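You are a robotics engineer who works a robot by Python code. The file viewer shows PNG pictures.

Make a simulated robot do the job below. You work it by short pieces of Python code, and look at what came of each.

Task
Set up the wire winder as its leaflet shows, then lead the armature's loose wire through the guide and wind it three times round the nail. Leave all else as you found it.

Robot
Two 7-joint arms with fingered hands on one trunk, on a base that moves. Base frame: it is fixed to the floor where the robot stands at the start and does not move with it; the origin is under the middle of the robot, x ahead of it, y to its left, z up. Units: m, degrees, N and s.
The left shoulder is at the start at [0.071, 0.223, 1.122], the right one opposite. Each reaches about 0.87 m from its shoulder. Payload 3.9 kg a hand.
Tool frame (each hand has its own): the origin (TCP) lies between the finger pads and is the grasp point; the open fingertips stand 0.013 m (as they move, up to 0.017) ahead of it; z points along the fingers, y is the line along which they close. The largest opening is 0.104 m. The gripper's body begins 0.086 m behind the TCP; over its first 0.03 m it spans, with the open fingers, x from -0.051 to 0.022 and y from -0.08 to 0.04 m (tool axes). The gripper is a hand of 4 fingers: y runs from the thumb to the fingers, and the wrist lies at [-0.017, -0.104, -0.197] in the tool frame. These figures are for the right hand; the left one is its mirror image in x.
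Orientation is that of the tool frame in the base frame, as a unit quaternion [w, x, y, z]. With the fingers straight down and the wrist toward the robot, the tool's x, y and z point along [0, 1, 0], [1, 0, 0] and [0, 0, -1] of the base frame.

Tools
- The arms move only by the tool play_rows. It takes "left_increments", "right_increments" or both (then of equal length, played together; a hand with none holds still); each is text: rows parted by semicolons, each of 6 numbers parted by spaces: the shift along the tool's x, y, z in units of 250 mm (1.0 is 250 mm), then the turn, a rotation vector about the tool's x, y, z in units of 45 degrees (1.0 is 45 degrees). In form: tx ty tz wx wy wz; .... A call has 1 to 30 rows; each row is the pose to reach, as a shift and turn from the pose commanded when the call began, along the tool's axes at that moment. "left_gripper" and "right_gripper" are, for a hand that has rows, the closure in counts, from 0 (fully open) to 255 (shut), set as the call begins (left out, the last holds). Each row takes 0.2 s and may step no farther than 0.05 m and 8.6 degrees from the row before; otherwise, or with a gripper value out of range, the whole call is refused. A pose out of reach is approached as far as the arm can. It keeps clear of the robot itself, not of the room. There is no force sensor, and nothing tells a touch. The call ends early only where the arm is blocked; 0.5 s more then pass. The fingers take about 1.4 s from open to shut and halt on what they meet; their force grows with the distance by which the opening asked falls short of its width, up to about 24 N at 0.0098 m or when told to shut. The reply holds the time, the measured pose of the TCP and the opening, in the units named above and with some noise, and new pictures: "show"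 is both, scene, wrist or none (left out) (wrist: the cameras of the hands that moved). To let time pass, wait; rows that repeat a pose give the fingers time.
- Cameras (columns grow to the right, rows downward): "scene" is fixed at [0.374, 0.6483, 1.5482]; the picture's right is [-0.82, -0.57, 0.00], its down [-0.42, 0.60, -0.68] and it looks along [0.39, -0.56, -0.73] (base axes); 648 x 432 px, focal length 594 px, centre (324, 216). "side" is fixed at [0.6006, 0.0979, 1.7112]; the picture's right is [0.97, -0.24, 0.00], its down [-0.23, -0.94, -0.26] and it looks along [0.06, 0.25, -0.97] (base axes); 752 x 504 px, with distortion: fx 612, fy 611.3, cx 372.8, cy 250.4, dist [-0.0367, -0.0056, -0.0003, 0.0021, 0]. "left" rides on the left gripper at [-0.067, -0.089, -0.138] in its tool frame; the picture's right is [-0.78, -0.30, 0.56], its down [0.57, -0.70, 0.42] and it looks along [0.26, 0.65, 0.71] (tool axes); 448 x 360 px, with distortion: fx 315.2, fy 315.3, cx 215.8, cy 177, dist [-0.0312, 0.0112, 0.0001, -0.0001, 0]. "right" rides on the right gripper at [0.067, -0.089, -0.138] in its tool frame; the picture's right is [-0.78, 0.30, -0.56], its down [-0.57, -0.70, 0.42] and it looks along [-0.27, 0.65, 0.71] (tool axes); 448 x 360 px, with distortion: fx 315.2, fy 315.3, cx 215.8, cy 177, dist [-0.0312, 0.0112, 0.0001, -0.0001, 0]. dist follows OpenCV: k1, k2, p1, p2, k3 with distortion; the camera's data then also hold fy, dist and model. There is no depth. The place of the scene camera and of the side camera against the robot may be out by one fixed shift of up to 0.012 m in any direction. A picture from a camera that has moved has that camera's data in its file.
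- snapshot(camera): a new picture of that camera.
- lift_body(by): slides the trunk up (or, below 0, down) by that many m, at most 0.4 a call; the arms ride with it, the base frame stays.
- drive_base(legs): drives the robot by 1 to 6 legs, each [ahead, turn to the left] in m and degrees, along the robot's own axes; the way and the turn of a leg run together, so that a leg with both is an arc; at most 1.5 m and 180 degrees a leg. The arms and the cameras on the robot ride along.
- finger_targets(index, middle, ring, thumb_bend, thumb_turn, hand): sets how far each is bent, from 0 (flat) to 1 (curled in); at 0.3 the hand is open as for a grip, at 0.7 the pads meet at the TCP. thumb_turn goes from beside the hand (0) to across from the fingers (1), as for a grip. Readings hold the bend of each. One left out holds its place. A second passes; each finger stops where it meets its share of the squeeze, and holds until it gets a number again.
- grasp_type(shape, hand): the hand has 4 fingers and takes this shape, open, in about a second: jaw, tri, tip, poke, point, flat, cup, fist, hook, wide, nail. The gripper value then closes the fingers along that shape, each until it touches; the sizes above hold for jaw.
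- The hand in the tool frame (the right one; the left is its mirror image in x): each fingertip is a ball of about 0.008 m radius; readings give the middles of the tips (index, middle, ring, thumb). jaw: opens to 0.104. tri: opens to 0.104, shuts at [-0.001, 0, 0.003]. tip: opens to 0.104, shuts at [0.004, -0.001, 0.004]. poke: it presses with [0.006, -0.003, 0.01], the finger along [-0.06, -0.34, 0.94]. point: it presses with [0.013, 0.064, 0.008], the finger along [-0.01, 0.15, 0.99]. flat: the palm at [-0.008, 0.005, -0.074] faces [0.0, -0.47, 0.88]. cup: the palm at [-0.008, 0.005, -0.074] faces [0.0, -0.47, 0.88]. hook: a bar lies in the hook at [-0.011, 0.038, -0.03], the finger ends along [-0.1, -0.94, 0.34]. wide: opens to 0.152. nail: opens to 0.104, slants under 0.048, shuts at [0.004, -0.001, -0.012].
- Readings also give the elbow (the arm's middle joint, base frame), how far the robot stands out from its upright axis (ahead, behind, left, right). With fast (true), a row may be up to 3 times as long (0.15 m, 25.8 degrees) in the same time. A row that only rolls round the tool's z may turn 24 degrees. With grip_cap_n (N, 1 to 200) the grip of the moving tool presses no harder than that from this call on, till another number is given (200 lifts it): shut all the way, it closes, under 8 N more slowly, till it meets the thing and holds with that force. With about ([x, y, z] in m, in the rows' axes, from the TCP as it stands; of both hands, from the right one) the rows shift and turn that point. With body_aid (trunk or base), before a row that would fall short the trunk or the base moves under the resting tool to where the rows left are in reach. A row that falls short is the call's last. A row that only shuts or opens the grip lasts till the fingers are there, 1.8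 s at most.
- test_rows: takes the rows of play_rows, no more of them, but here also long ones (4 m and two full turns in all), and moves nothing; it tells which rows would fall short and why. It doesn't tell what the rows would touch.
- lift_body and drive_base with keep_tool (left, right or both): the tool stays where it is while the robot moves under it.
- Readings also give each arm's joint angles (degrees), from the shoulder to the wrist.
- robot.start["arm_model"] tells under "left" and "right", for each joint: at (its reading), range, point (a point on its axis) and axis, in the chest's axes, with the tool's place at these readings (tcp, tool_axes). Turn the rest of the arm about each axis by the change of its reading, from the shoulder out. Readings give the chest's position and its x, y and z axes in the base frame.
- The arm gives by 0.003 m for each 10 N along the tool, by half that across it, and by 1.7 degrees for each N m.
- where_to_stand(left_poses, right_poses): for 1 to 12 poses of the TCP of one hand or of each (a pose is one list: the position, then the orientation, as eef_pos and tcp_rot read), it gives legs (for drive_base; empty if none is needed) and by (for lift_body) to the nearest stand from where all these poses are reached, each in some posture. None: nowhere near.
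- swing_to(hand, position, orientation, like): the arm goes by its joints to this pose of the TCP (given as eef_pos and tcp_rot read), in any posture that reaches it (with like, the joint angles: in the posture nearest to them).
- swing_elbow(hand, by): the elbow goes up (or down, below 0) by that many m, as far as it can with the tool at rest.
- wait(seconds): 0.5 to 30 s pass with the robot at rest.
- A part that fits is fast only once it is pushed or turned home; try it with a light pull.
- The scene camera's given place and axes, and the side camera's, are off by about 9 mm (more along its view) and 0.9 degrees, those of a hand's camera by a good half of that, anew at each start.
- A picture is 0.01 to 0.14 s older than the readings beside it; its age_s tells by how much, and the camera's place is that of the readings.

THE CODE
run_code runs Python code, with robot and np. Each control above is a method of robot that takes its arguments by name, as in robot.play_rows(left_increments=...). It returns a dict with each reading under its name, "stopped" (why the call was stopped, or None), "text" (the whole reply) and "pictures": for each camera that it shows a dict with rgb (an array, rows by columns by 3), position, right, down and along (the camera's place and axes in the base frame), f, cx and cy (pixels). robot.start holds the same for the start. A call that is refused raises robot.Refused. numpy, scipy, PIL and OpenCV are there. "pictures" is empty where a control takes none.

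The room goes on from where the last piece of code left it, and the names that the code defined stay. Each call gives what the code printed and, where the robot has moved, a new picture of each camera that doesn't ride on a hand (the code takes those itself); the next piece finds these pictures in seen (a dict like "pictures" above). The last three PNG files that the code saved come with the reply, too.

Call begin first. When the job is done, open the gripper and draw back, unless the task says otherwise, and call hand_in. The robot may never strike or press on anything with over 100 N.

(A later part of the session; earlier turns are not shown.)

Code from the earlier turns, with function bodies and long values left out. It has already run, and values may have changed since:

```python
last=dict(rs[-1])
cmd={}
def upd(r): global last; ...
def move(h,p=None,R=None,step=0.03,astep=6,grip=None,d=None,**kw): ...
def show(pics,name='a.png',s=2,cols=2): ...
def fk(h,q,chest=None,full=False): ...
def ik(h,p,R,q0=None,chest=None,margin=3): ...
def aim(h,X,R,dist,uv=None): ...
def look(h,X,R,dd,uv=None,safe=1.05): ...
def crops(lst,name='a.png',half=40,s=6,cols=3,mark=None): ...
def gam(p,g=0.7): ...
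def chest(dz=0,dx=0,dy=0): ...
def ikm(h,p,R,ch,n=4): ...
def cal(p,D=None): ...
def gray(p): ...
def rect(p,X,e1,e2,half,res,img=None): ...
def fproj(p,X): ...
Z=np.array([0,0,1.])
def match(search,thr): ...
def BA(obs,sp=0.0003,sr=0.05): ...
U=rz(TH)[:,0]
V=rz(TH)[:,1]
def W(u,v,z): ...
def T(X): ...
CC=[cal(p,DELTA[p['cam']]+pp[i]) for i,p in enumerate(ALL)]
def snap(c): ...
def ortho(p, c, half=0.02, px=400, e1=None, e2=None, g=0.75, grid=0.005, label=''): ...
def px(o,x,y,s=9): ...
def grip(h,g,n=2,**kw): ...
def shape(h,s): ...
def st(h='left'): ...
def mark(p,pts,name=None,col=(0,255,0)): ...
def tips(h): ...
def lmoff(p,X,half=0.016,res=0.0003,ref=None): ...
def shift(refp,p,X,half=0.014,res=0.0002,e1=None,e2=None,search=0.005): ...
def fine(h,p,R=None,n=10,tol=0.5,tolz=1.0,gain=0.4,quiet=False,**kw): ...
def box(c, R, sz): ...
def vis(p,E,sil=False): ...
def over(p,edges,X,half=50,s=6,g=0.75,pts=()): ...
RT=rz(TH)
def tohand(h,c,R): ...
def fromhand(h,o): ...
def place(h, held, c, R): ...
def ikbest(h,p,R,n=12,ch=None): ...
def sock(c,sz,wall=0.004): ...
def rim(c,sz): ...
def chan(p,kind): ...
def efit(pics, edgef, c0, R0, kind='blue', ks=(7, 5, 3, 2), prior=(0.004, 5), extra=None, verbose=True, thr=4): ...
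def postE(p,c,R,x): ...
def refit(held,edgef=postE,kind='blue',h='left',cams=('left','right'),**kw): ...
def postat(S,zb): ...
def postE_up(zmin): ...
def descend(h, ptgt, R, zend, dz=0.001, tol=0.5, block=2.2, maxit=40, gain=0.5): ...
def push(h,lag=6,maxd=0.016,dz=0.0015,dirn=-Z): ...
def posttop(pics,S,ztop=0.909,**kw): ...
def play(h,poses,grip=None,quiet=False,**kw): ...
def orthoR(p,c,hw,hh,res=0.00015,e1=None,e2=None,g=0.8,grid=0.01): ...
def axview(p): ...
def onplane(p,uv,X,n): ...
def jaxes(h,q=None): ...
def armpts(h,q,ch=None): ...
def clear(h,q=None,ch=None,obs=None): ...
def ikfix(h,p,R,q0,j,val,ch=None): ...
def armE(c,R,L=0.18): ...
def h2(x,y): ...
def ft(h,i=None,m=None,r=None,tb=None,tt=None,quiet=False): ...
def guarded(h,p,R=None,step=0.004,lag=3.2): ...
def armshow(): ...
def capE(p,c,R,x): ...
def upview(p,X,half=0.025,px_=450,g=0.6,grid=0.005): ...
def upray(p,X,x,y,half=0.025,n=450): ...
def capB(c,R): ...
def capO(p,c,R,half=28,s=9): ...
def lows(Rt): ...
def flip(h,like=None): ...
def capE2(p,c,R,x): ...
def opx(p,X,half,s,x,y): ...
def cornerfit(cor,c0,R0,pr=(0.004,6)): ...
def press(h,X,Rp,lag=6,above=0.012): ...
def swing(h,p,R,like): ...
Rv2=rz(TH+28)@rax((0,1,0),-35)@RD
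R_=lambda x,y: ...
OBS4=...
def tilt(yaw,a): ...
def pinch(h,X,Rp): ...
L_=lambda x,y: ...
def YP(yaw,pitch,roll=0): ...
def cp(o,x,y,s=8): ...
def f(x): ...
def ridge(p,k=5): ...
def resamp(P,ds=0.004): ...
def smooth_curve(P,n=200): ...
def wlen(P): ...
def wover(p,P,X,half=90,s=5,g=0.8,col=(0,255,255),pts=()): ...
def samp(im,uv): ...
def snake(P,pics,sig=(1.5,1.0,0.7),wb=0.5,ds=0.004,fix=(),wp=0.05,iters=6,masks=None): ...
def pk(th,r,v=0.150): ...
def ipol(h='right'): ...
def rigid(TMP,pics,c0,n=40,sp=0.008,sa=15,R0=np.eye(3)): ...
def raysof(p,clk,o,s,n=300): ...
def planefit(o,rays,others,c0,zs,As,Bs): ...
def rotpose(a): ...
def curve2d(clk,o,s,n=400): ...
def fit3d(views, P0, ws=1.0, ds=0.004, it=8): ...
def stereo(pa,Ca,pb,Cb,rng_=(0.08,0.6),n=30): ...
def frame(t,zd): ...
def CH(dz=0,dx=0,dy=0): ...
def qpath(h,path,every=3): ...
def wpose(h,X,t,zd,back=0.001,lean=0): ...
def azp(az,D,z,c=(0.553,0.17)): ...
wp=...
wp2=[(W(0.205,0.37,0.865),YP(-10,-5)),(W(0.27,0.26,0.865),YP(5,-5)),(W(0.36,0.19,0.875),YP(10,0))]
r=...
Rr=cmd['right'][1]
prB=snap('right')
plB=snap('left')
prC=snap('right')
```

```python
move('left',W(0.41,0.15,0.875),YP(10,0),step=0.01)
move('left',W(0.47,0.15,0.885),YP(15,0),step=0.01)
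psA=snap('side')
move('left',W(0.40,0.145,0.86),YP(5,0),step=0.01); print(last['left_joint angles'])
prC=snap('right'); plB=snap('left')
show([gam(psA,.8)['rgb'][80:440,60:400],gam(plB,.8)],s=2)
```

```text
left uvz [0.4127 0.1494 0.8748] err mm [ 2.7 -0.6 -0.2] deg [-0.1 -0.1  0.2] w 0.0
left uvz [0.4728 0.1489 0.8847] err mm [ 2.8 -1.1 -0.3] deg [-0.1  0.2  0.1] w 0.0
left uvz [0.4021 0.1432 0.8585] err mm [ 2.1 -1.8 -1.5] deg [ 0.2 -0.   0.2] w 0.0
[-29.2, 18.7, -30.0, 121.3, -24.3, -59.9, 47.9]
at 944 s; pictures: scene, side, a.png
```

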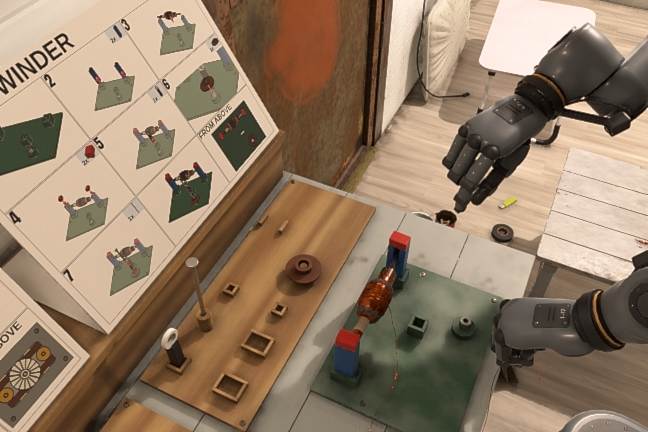

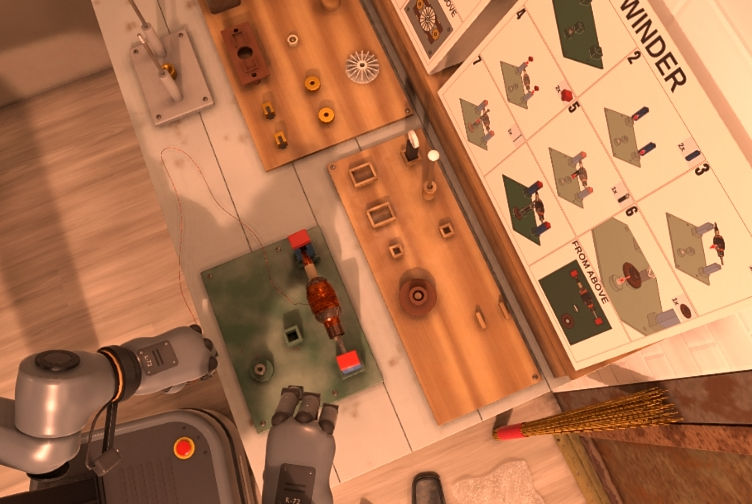

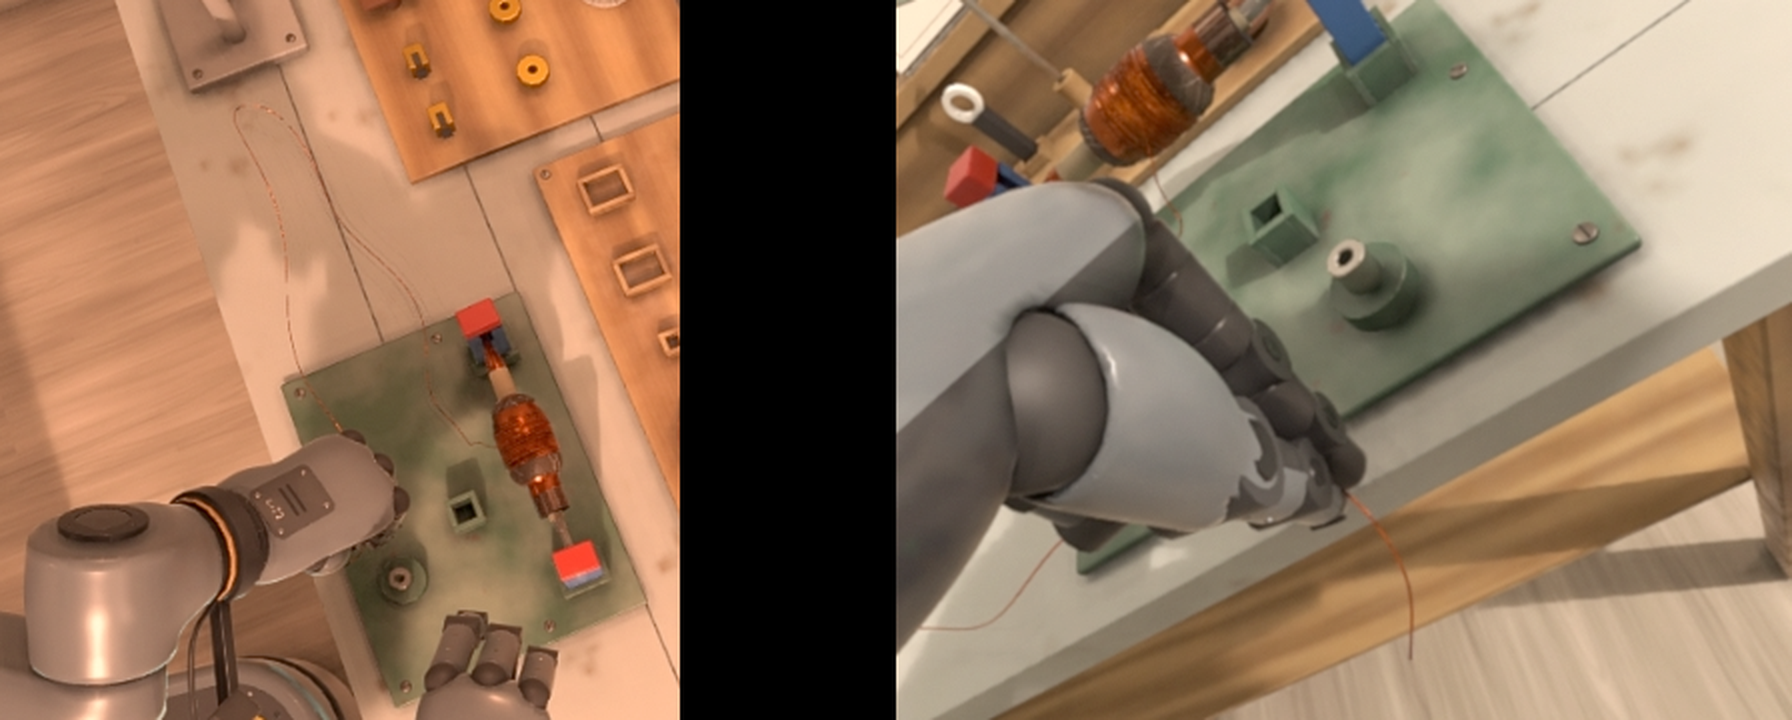

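```python
move('left',W(0.44,0.16,0.865),YP(-20,0),step=0.01,astep=3)
move('left',W(0.41,0.165,0.838),YP(-25,0),step=0.01,astep=3); print(last['left_joint angles'])
psA=snap('side'); psc=snap('scene'); plB=snap('left')
show([gam(psA,.8)['rgb'][80:440,60:400],gam(plB,.8)],s=2)
```

```text
left uvz [0.4427 0.161  0.8643] err mm [ 2.7  1.  -0.7] deg [ 0.1 -0.2  0.3] w 0.0
left uvz [0.4119 0.1655 0.8378] err mm [ 1.9  0.5 -0.2] deg [ 0.  -0.3  0.3] w 0.0
[-24.5, 40.0, -28.6, 120.9, 5.4, -43.8, 24.8]
at 947 s; pictures: scene, side, a.png
```

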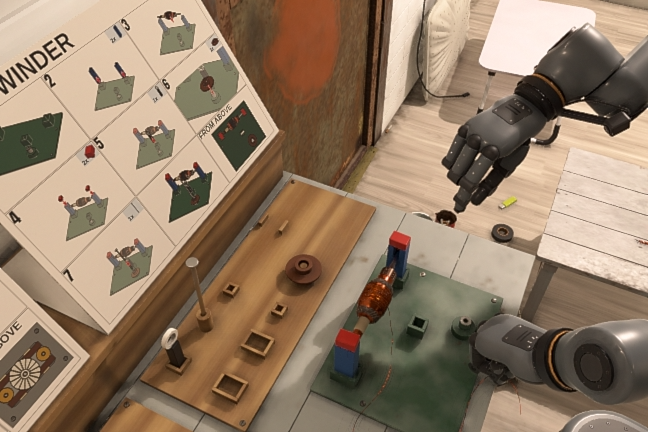

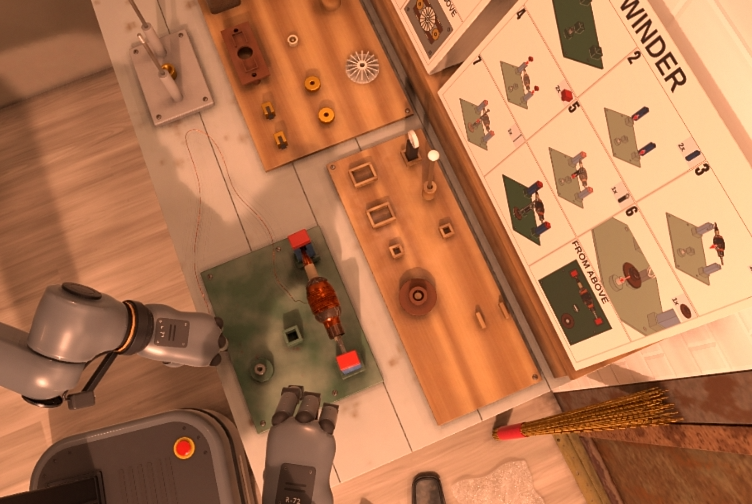

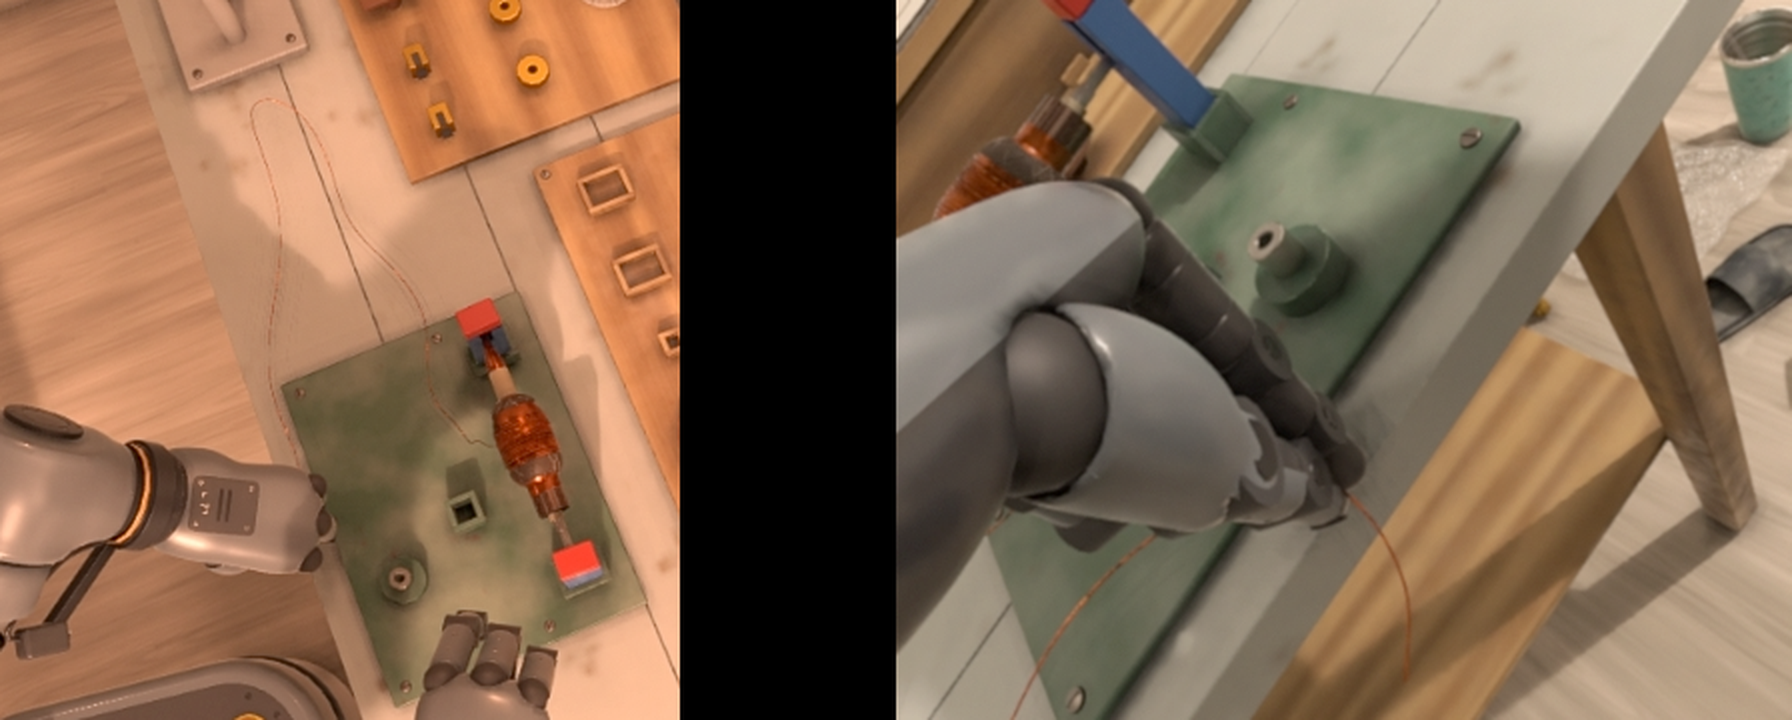

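```python
grip('left',225); grip('left',200); grip('left',170)
move('left',d=Z*0.03,step=0.01); move('left',d=Z*0.06+V*0.01,step=0.02)
plB=snap('left'); psA=snap('side')
show([gam(psA,.8)['rgb'][80:440,60:400],gam(plB,.8)],s=2)
```

```text
left uvz [0.4106 0.1639 0.8678] err mm [ 0.6 -1.1 -0.2] deg [-0.  -0.2  0.3] w 0.031
left uvz [0.4116 0.1742 0.926 ] err mm [ 1.6 -0.8 -2. ] deg [ 0.  -0.3  0.2] w 0.031
at 957 s; pictures: scene, side, a.png
```

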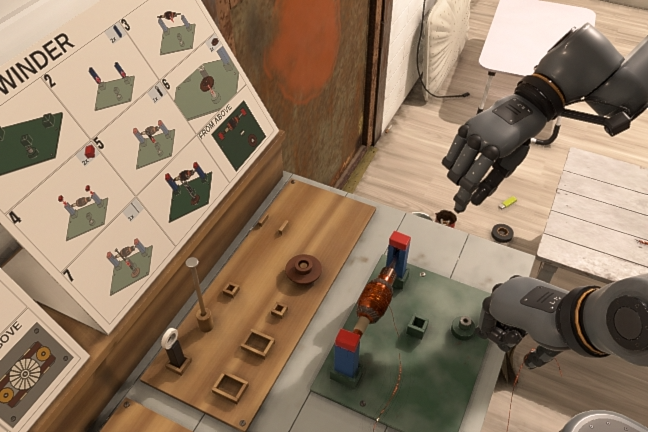

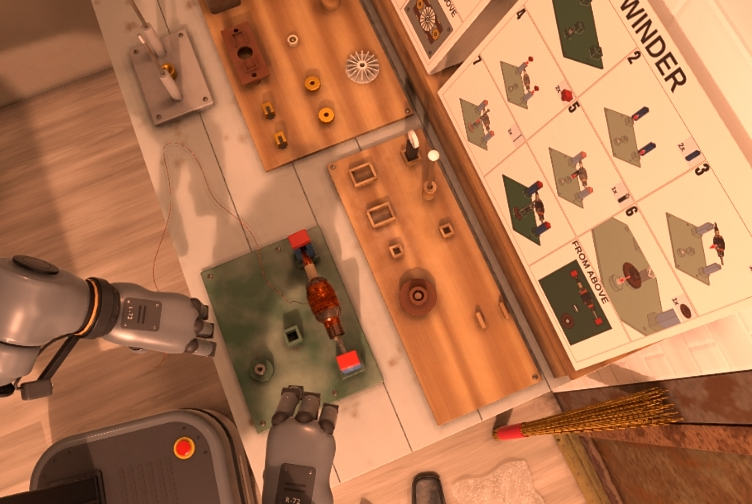

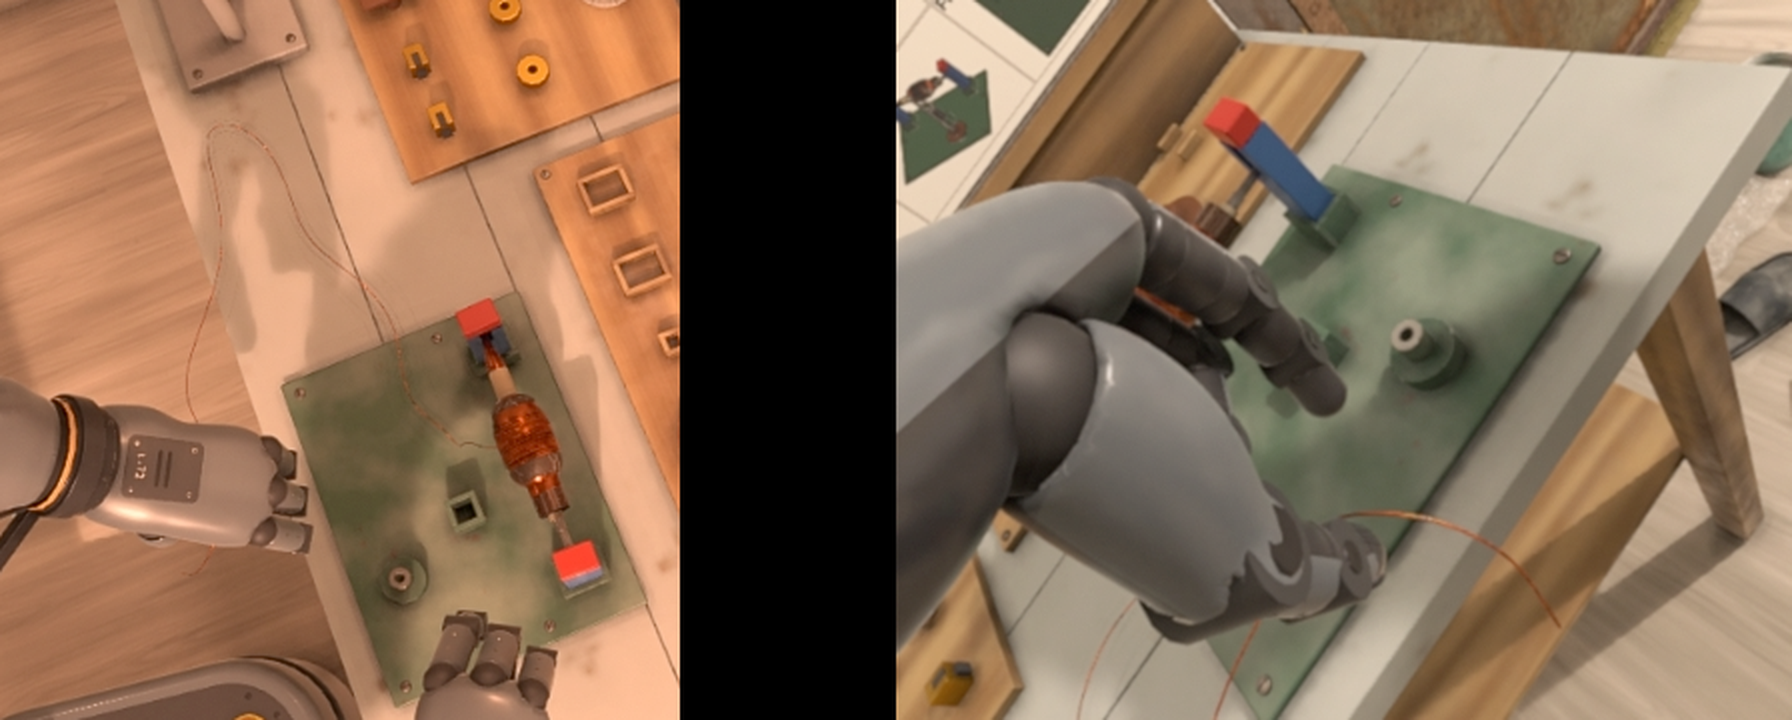

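```python
move('left',W(0.385,0.17,0.86),step=0.012)
grip('left',100)
move('left',W(0.34,0.17,0.84),step=0.01)
plB=snap('left'); psA=snap('side'); psc=snap('scene')
show([gam(psA,.8)['rgb'][80:440,60:400],gam(plB,.8)],s=2)
```

```text
left uvz [0.3867 0.1689 0.8602] err mm [ 1.7 -1.1  0.2] deg [ 0.1 -0.2  0.2] w 0.031
left uvz [0.3416 0.169  0.8402] err mm [ 1.6 -1.   0.2] deg [ 0.1 -0.4  0.2] w 0.0661
at 962 s; pictures: scene, side, a.png
```

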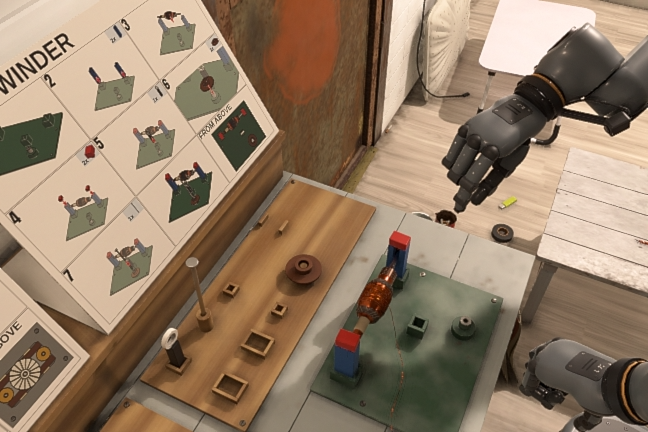

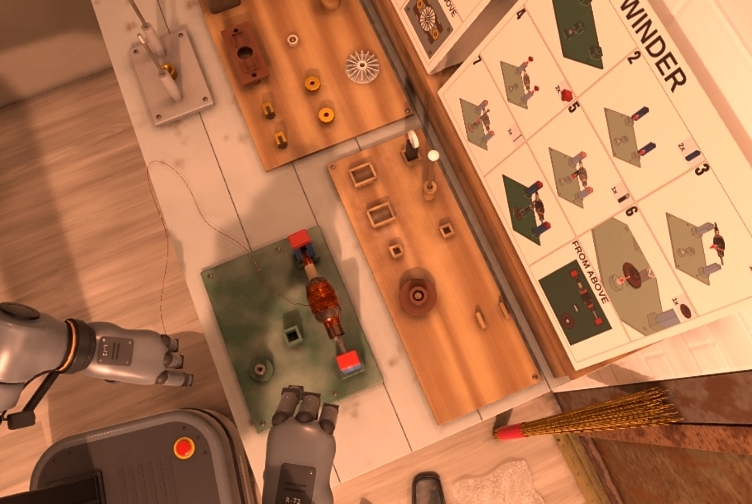

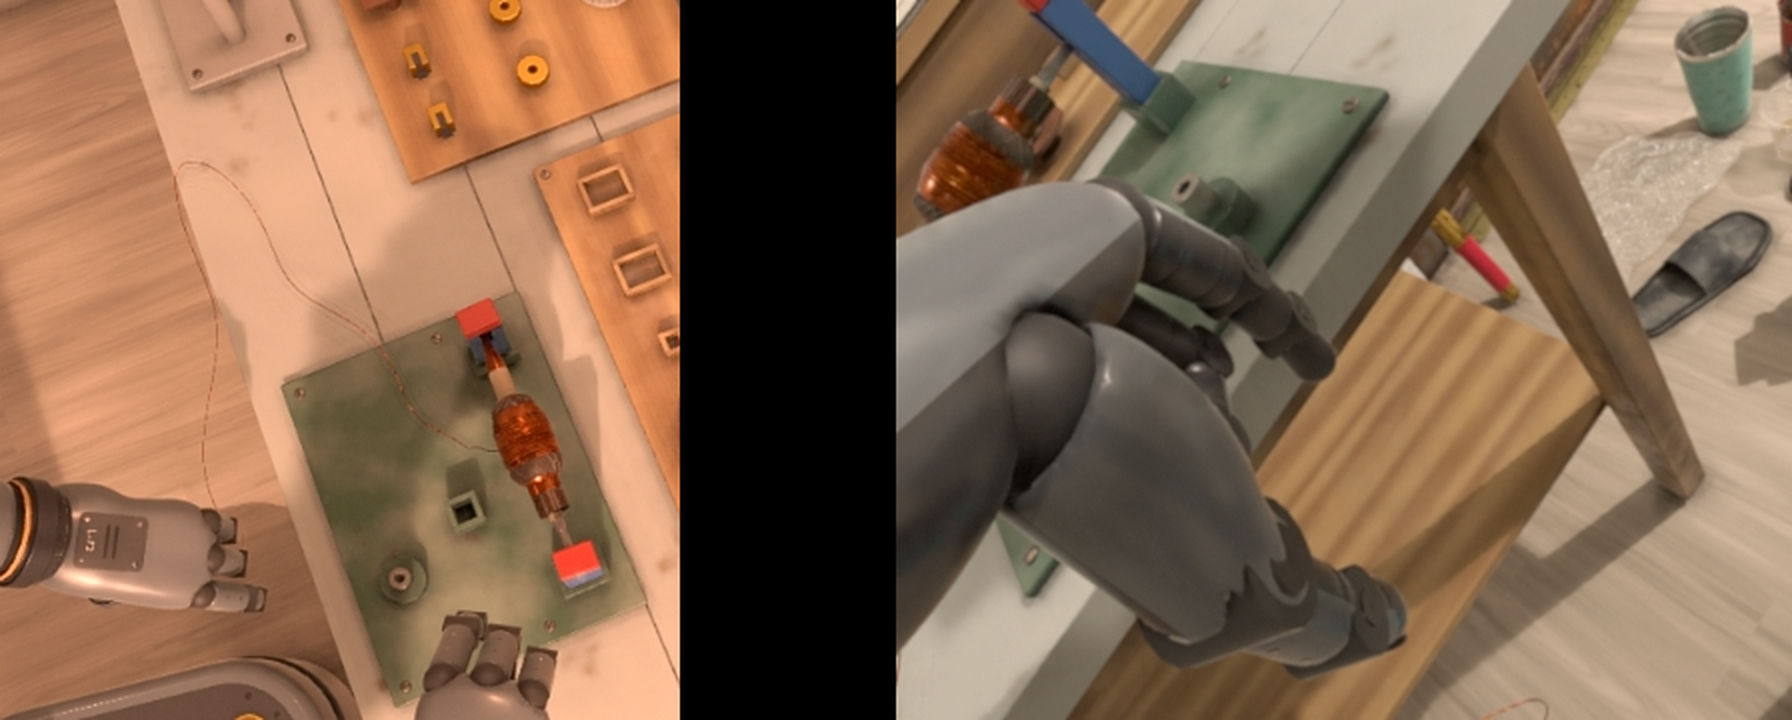

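```python
move('left',W(0.38,0.22,0.96),YP(-25,0),step=0.02)
plB=snap('left')
move('left',W(0.50,0.32,1.02),YP(-15,10),step=0.03)
upd(robot.wait(seconds=2))
psA=snap('side'); psc=snap('scene')
show([gam(psA,.8)['rgb'][120:480,60:400],gam(plB,.8)],s=2)
```

```text
left uvz [0.3804 0.2188 0.9587] err mm [ 0.4 -1.2 -1.3] deg [ 0.1 -0.1  0.2] w 0.0661
left uvz [0.5012 0.3182 1.0196] err mm [ 1.2 -1.8 -0.4] deg [-0.2 -0.1  0.1] w 0.0661
at 970 s; pictures: scene, side, a.png
```

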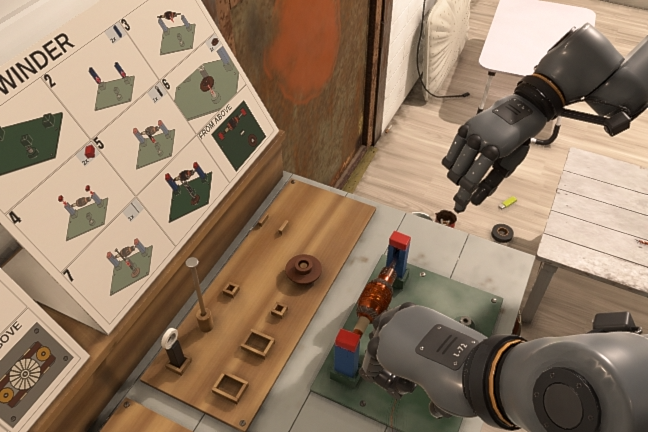

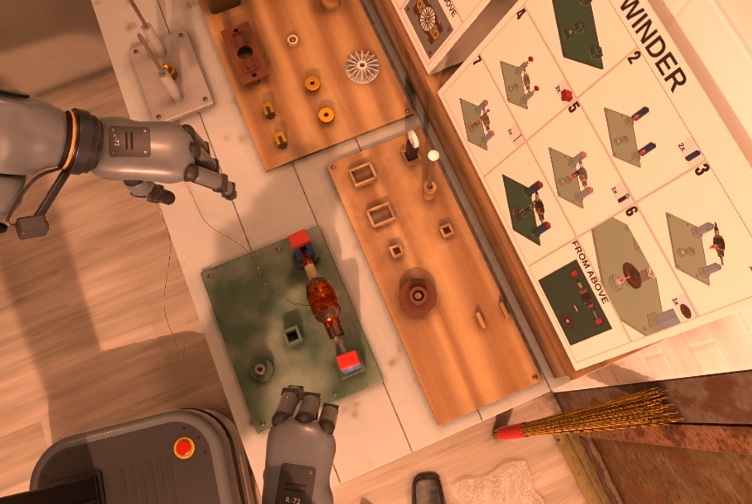

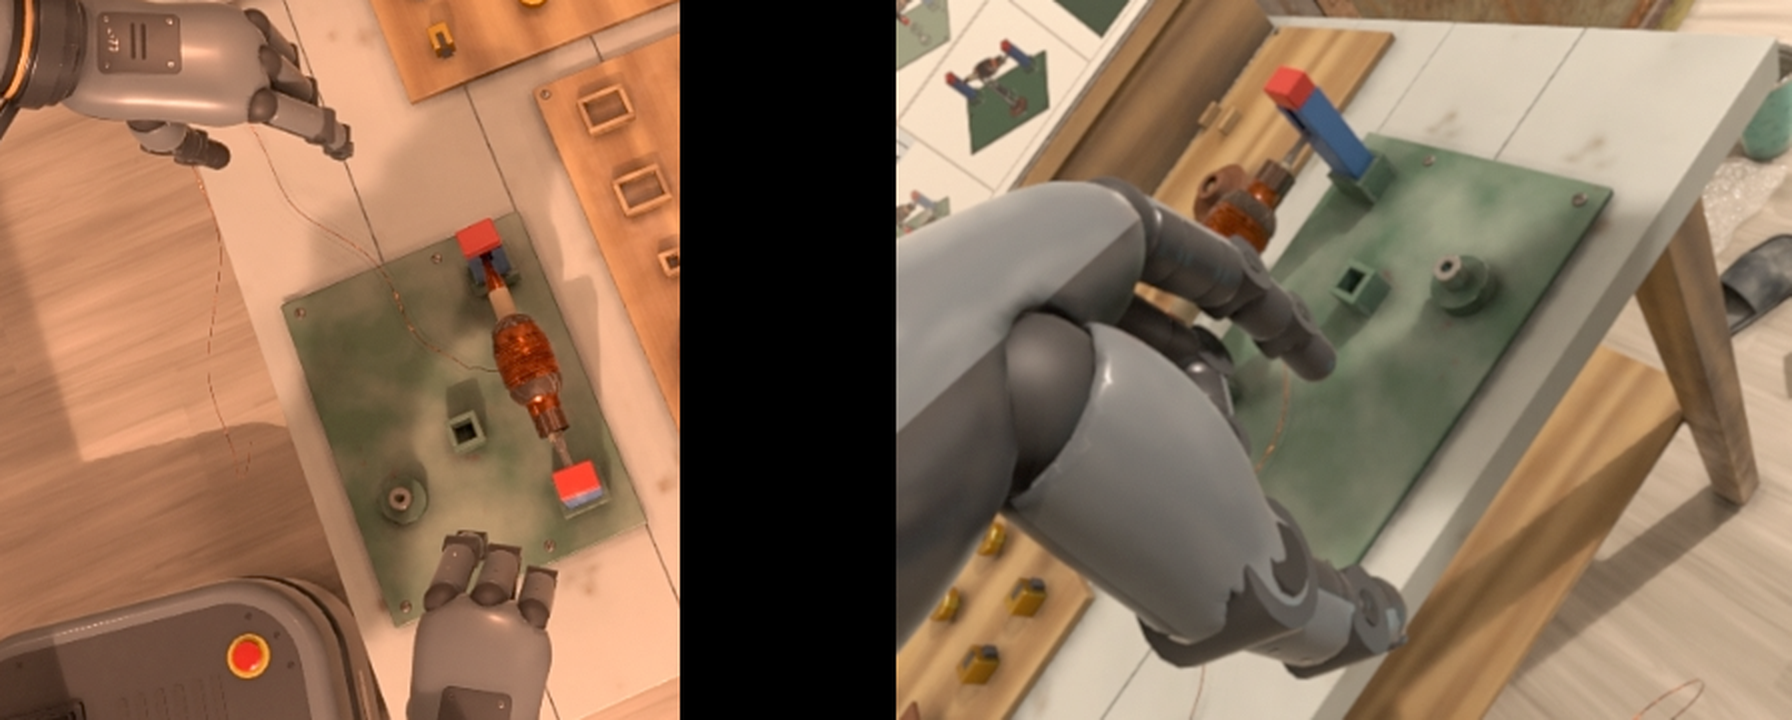

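```python
move('left',W(0.62,0.36,1.04),YP(-10,25),step=0.03)
move('right',W(0.58,0.02,1.0),YP(45,25))
r=upd(robot.lift_body(by=-0.15,keep_tool='both')); print(r['stopped'],last['chest position'],last['left_joint angles'],last['right_joint angles'])
shape('left','tri'); grip('left',170)
GX=W(0.7954,0.3321,0.8943)
Rl=YP(-10,35); pl_=aim('left',GX-Z*0.02,Rl,0.24,uv=(335,180)); print(T(pl_)); q,e=ik('left',pl_,Rl); print(q.round(0),e,clear('left',q,obs=OBS4))
pv=aim('right',GX-Z*0.02,Rv2,0.30,uv=(112,180)); print(T(pv)); q,e=ik('right',pv,Rv2); print(q.round(0),e,clear('right',q,obs=OBS4))
show([over(CC[i],[],GX-Z*0.025,half=35,s=6) for i in (8,10,14,17)],s=1,cols=4)
```

```text
left uvz [0.621  0.3595 1.0389] err mm [ 1.  -0.5 -1.1] deg [-0.1  0.   0.1] w 0.0661
right uvz [0.5816 0.0216 0.9979] err mm [ 1.6  1.6 -2.1] deg [-0.7  0.3  0. ] w 0.0286
None [0.001, 0.0002, 1.1778] [-24.7, 80.9, 19.9, 121.0, 50.9, -33.4, 35.9] [59.3, 44.0, -65.3, 112.8, 36.5, -37.9, 40.8]
[0.744  0.4136 0.9153]
[  9.  63. -13.  85.  54. -13.  11.] 0.0005481253027659811 0.003792899726825949
[0.719  0.2198 0.9347]
[ 78.  -8. -90.  35.  -5. -22. 101.] 0.003132698777675781 0.026545113316950877
at 979 s; pictures: scene, side, a.png
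```

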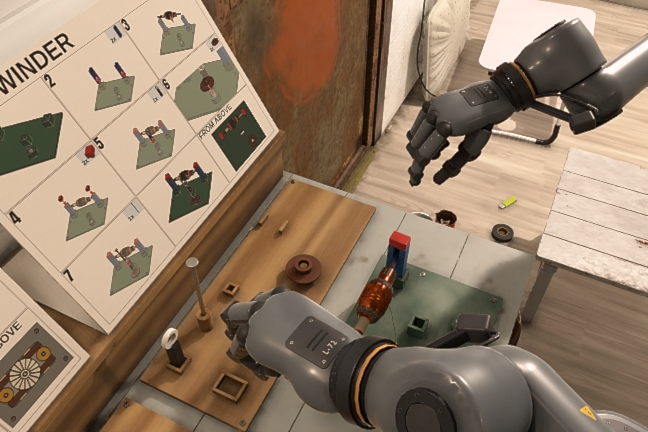

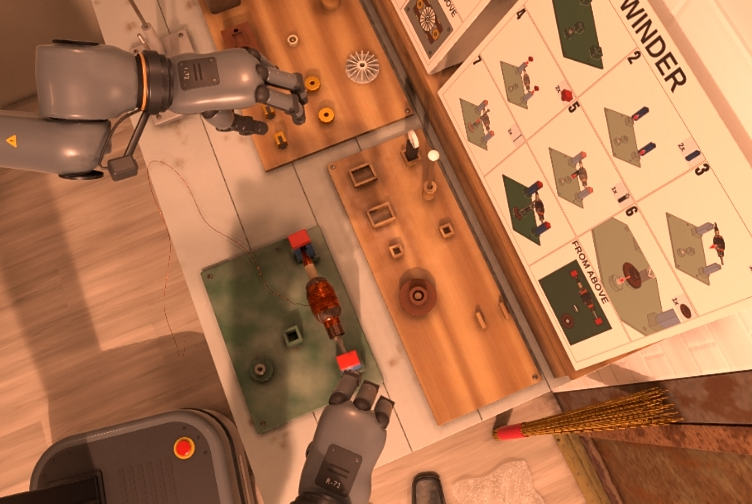

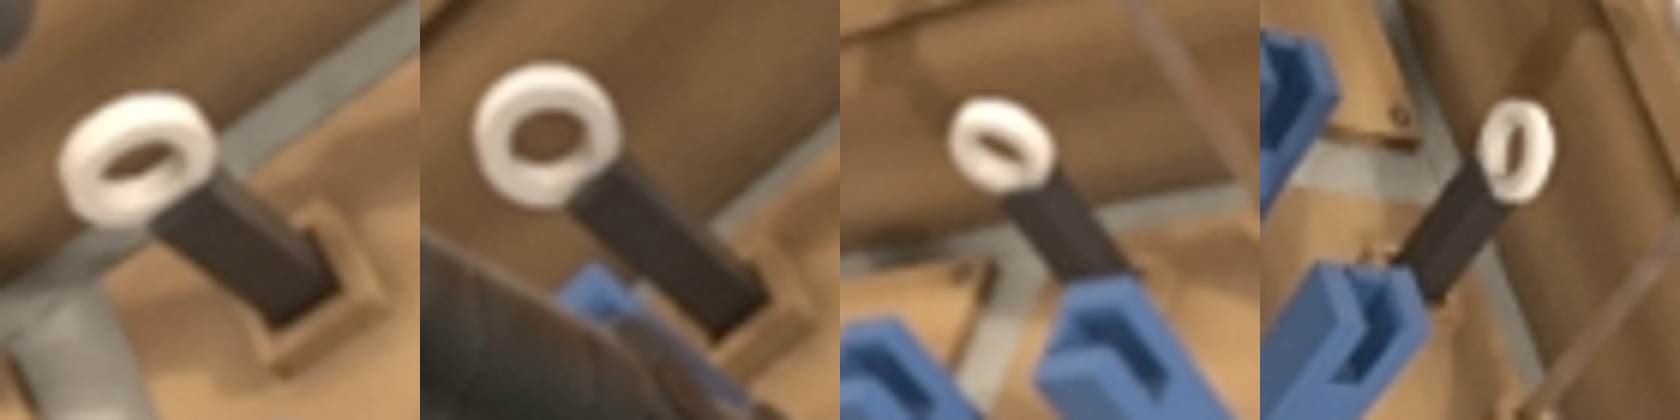

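```python
Rl=YP(-12,28); pl_=aim('left',GX-Z*0.02,Rl,0.22,uv=(335,190))+Z*0.02; print(T(pl_)); q,e=ik('left',pl_,Rl); print(q.round(0),e,clear('left',q,obs=OBS4))
move('left',pl_+Z*0.05,Rl); move('left',pl_,Rl,step=0.015); print(last['left_joint angles'],clear('left',obs=OBS4))
g1=snap('left')
Rg=YP(0,24); ppre=GX-Rg[:,2]*0.055
move('left',ppre+Z*0.02+V*0.02,Rg,step=0.015); move('left',ppre,Rg,step=0.015); print(last['left_joint angles'],clear('left',obs=OBS4))
g2=snap('left'); g3=snap('scene'); g4=snap('right')
GB=box(W(0.7954,0.3321,0.8545),RT,(0.013,0.013,0.057))
show([over(p,[vis(p,GB)],GX-Z*0.025,half=h_,s=int(300/h_)) for p,h_ in ((g1,60),(g2,60),(g4,30))],s=1,cols=3); show([g1,g2],'b.png',s=1.5)
```

```text
[0.7707 0.406  0.9367]
[ 21.  67. -20.  80.  68. -23.   2.] 0.0068480744446638 0.04204748966656104
left uvz [0.7729 0.4069 0.9856] err mm [ 2.2  0.9 -1.1] deg [0.1 0.2 0.1] w 0.0346
left uvz [0.7709 0.405  0.934 ] err mm [ 0.2 -1.1 -2.7] deg [ 0.1 -0.   0.1] w 0.0346
[23.8, 71.0, -27.2, 79.9, 69.0, -18.9, 6.1] 0.042873324177559895
left uvz [0.7746 0.3528 0.9627] err mm [ 1.6  0.7 -1.8] deg [-0.  -0.1  0.1] w 0.0346
left uvz [0.7743 0.3318 0.9436] err mm [ 1.3 -0.3 -0.9] deg [ 0.1 -0.1  0. ] w 0.0346
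[23.4, 57.1, -21.0, 87.6, 26.3, -39.5, 40.3] 0.08325980814073383
at 984 s; pictures: scene, side, a.png, b.png
```

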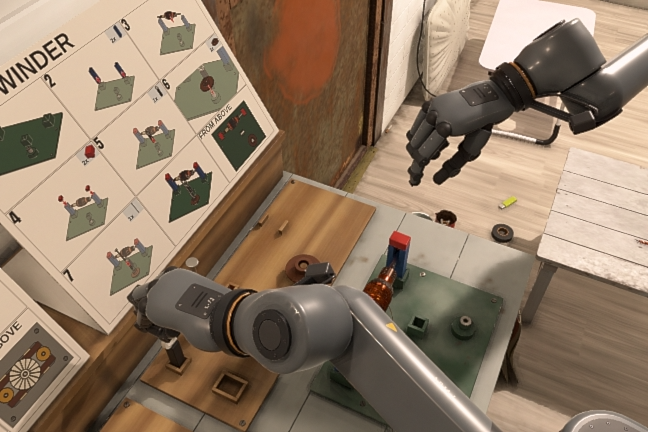

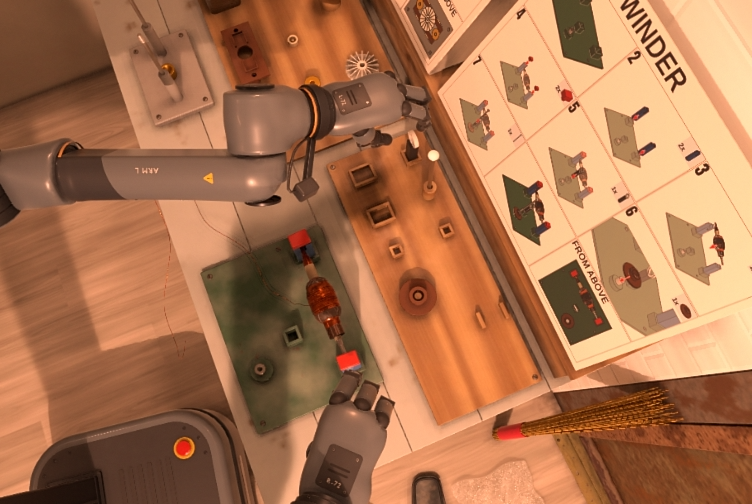

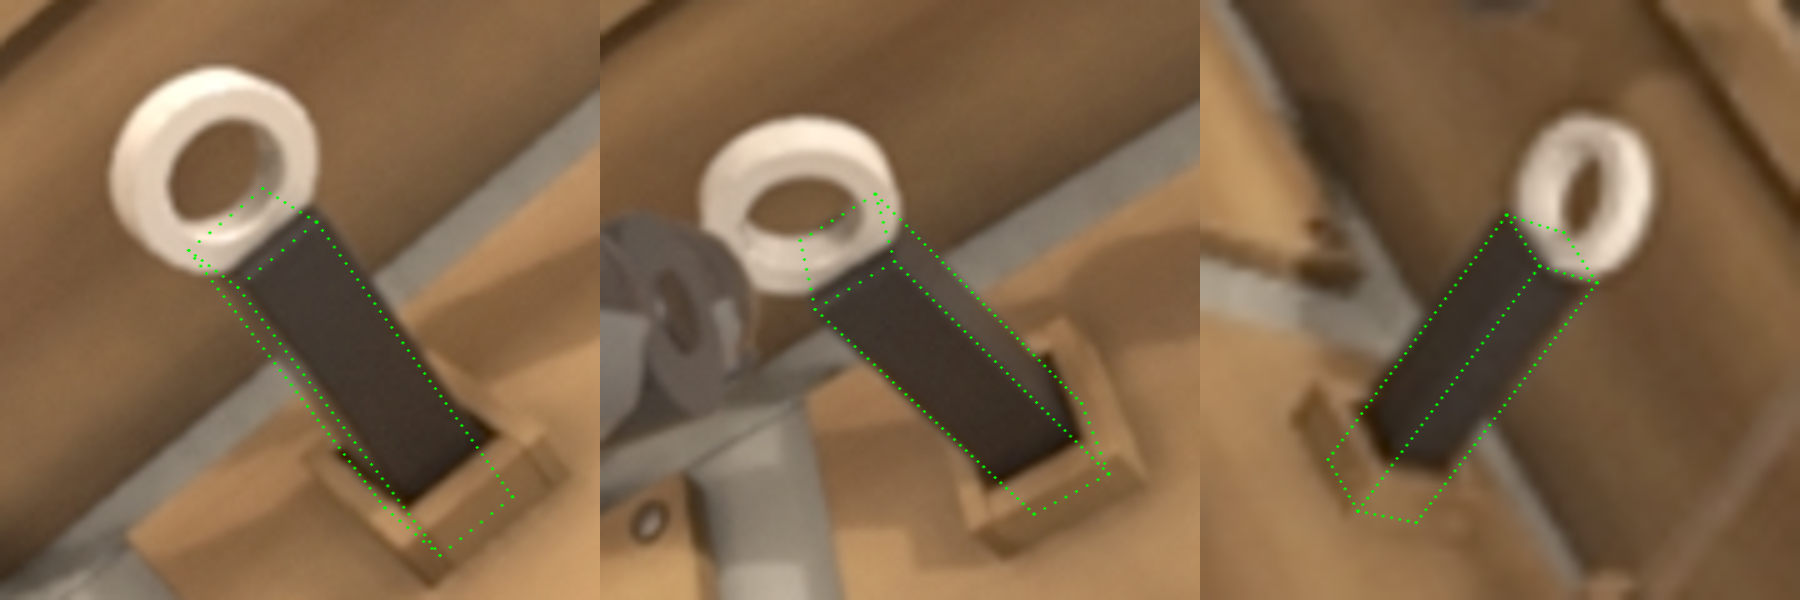

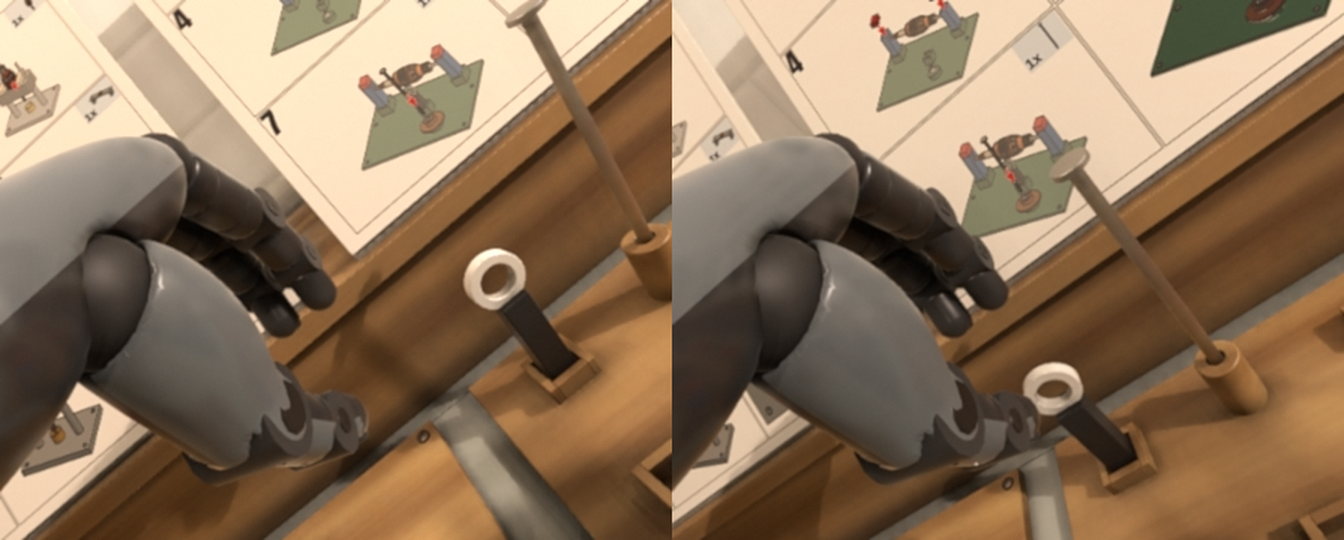

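```python
GD=dict(w=0.0125,L=0.056,Ro=0.0125,Ri=0.007,t=0.007,top=0.012)  # frame at ring centre; post top lies 'top' below it
def gpost(c,R,w=None,z0=None,z1=None):
    w=GD['w'] if w is None else w; z0=-GD['top']-GD['L'] if z0 is None else z0; z1=-GD['top'] if z1 is None else z1
    return box(c+R[:,2]*(z0+z1)/2,R,(w,w,z1-z0))
def gpostE(z0,z1):
    def f(p,c,R,x):
        w=GD['w']+(x[0] if len(x) else 0)
        return [(a,b) for a,b in vis(p,gpost(c,R,w,z0,z1),True) if abs((a-b)@R[:,2])>0.005]
    return f
def circ(c,e1,e2,r,n=24,a0=0,a1=360):
    a=np.radians(np.linspace(a0,a1,n+1)); P=c+r*(np.cos(a)[:,None]*e1+np.sin(a)[:,None]*e2); return list(zip(P[:-1],P[1:]))
def gring(c,R):
    E=[]
    for s in (-1,1):
        for r in (GD['Ro'],GD['Ri']): E+=circ(c+R[:,0]*s*GD['t']/2,R[:,1],R[:,2],r)
    return E
def gO(p,c,R,half=60,s=5): return over(p,[vis(p,gpost(c,R)),gring(c,R)],c-R[:,2]*0.028,half=half,s=s)
c,R,ex=efit([g1,g2,g4],gpostE(-0.05,-0.018),GX,RT,'dark',ks=(4,3,2),extra=[0.002]); GD['w']+=ex[0]; print(T(c),GD)
show([gO(g1,c,R),gO(g2,c,R),gO(g4,c,R,30,10)],s=1,cols=3)
```

```text
fit n 91 med px 0.07 out 0.0 d [-2.1 -0.6 -0. ] tilt uvz [-0.1 -0.2  0.3] extra [0.8]
[0.7933 0.3315 0.8943] {'w': np.float64(0.013272662171726176), 'L': 0.056, 'Ro': 0.0125, 'Ri': 0.007, 't': 0.007, 'top': 0.012}
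at 984 s; pictures: a.png
```

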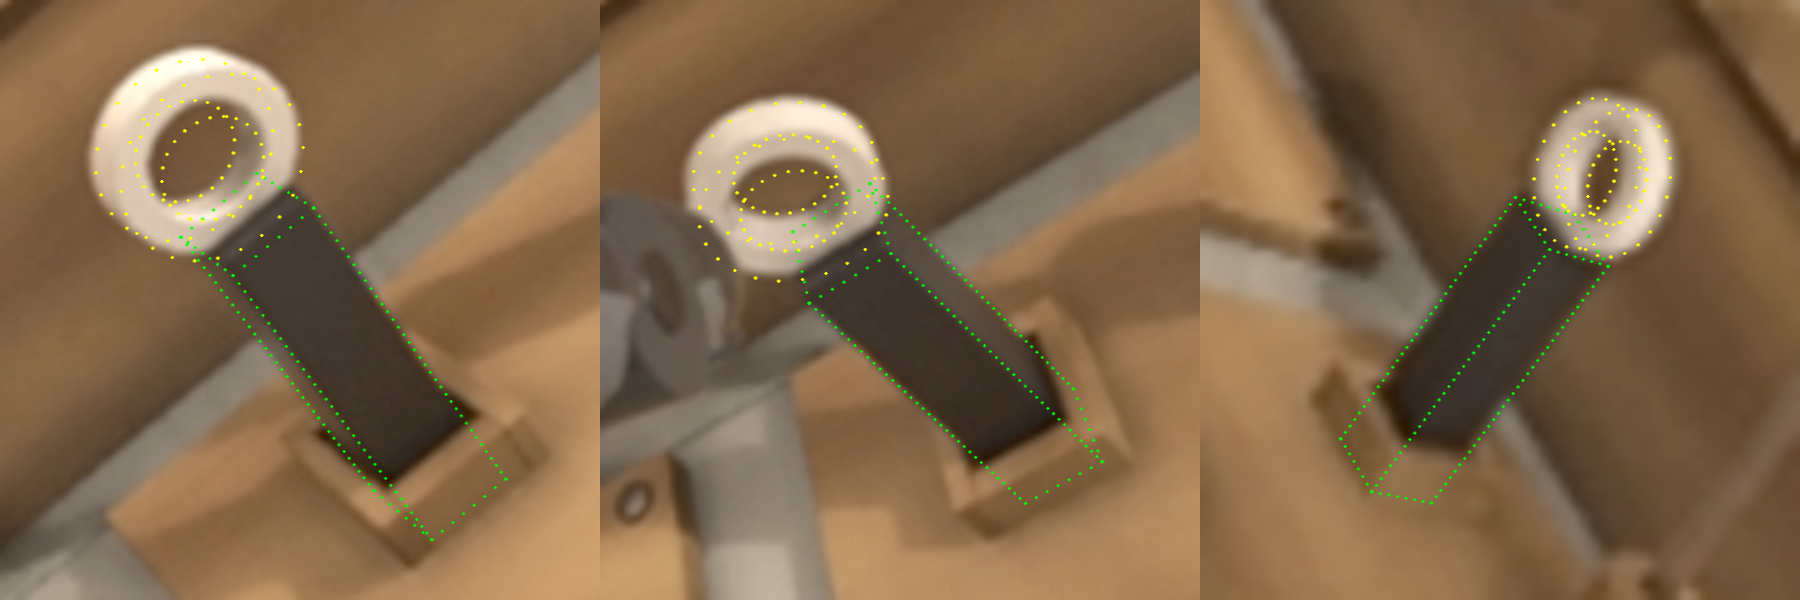

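```python
GD.update(Ro=0.013,Ri=0.0072,t=0.0065,top=0.0105,L=0.059)
gc,gR=c+Z*0.0012,R.copy()
Rg=YP(0,13); pg=gc-Rg@np.array([0.0005,-0.0015,0.0035])
grip('left',195)
move('left',pg+Z*0.045-U*0.008,Rg,step=0.01,astep=3); print(last['left_joint angles'])
ok=guarded('left',pg+Z*0.015,Rg,step=0.005); fine('left',pg+Z*0.012,Rg,tol=0.7)
ok=descend('left',pg,Rg,pg[2],dz=0.003,tol=0.8,block=2.0)
g2=snap('left'); g3=snap('scene'); g4=snap('right'); g5=snap('side')
print([T(t).round(4) for t in tips('left')])
show([gO(g2,gc,gR,75,4),gO(g4,gc,gR,37,8),gO(g3,gc,gR,50,6)],s=1,cols=3)
```

```text
left uvz [0.787  0.3308 0.9438] err mm [ 1.  -0.2 -0.4] deg [ 0.2 -0.2  0. ] w 0.0247
[35.5, 58.6, -27.9, 79.7, 42.0, -49.1, 31.6]
left uvz [0.7943 0.3314 0.9103] off [ 0.3  0.4 -0.9] [ 0.19 -0.21 -0.03] w 0.0247 it 0
done 11.1(0.3,0.4|-0.9) 8.5(1.6,-0.3|-0.5) 7.1(-0.0,1.1|-1.9) 8.6(0.6,-1.1|-0.4) 8.4(0.5,-0.9|-0.6) 7.2(-0.9,0.2|-1.8) 7.1(-0.9,0.3|-1.9) 8.6(1.2,-0.3|-0.4) 7.7(0.7,0.0|-1.3) 5.5(-0.4,-1.1|-0.5) 3.8(-0.9,2.0|-2.2) 5.7(-0.6,0.2|-0.3) 2.3(0.3,0.9|-0.7) 1.6(-0.5,-1.2|-1.4) 1.7(-0.4,-1.2|-1.3) 2.0(0.1,0.4|-1.0) -0.7(0.7,2.3|-0.7)
[array([0.8154, 0.3241, 0.8998]), array([0.8148, 0.3444, 0.8992]), array([0.7749, 0.363 , 0.9499]), array([0.775 , 0.333 , 0.8911])]
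at 998 s; pictures: scene, side, a.png
```

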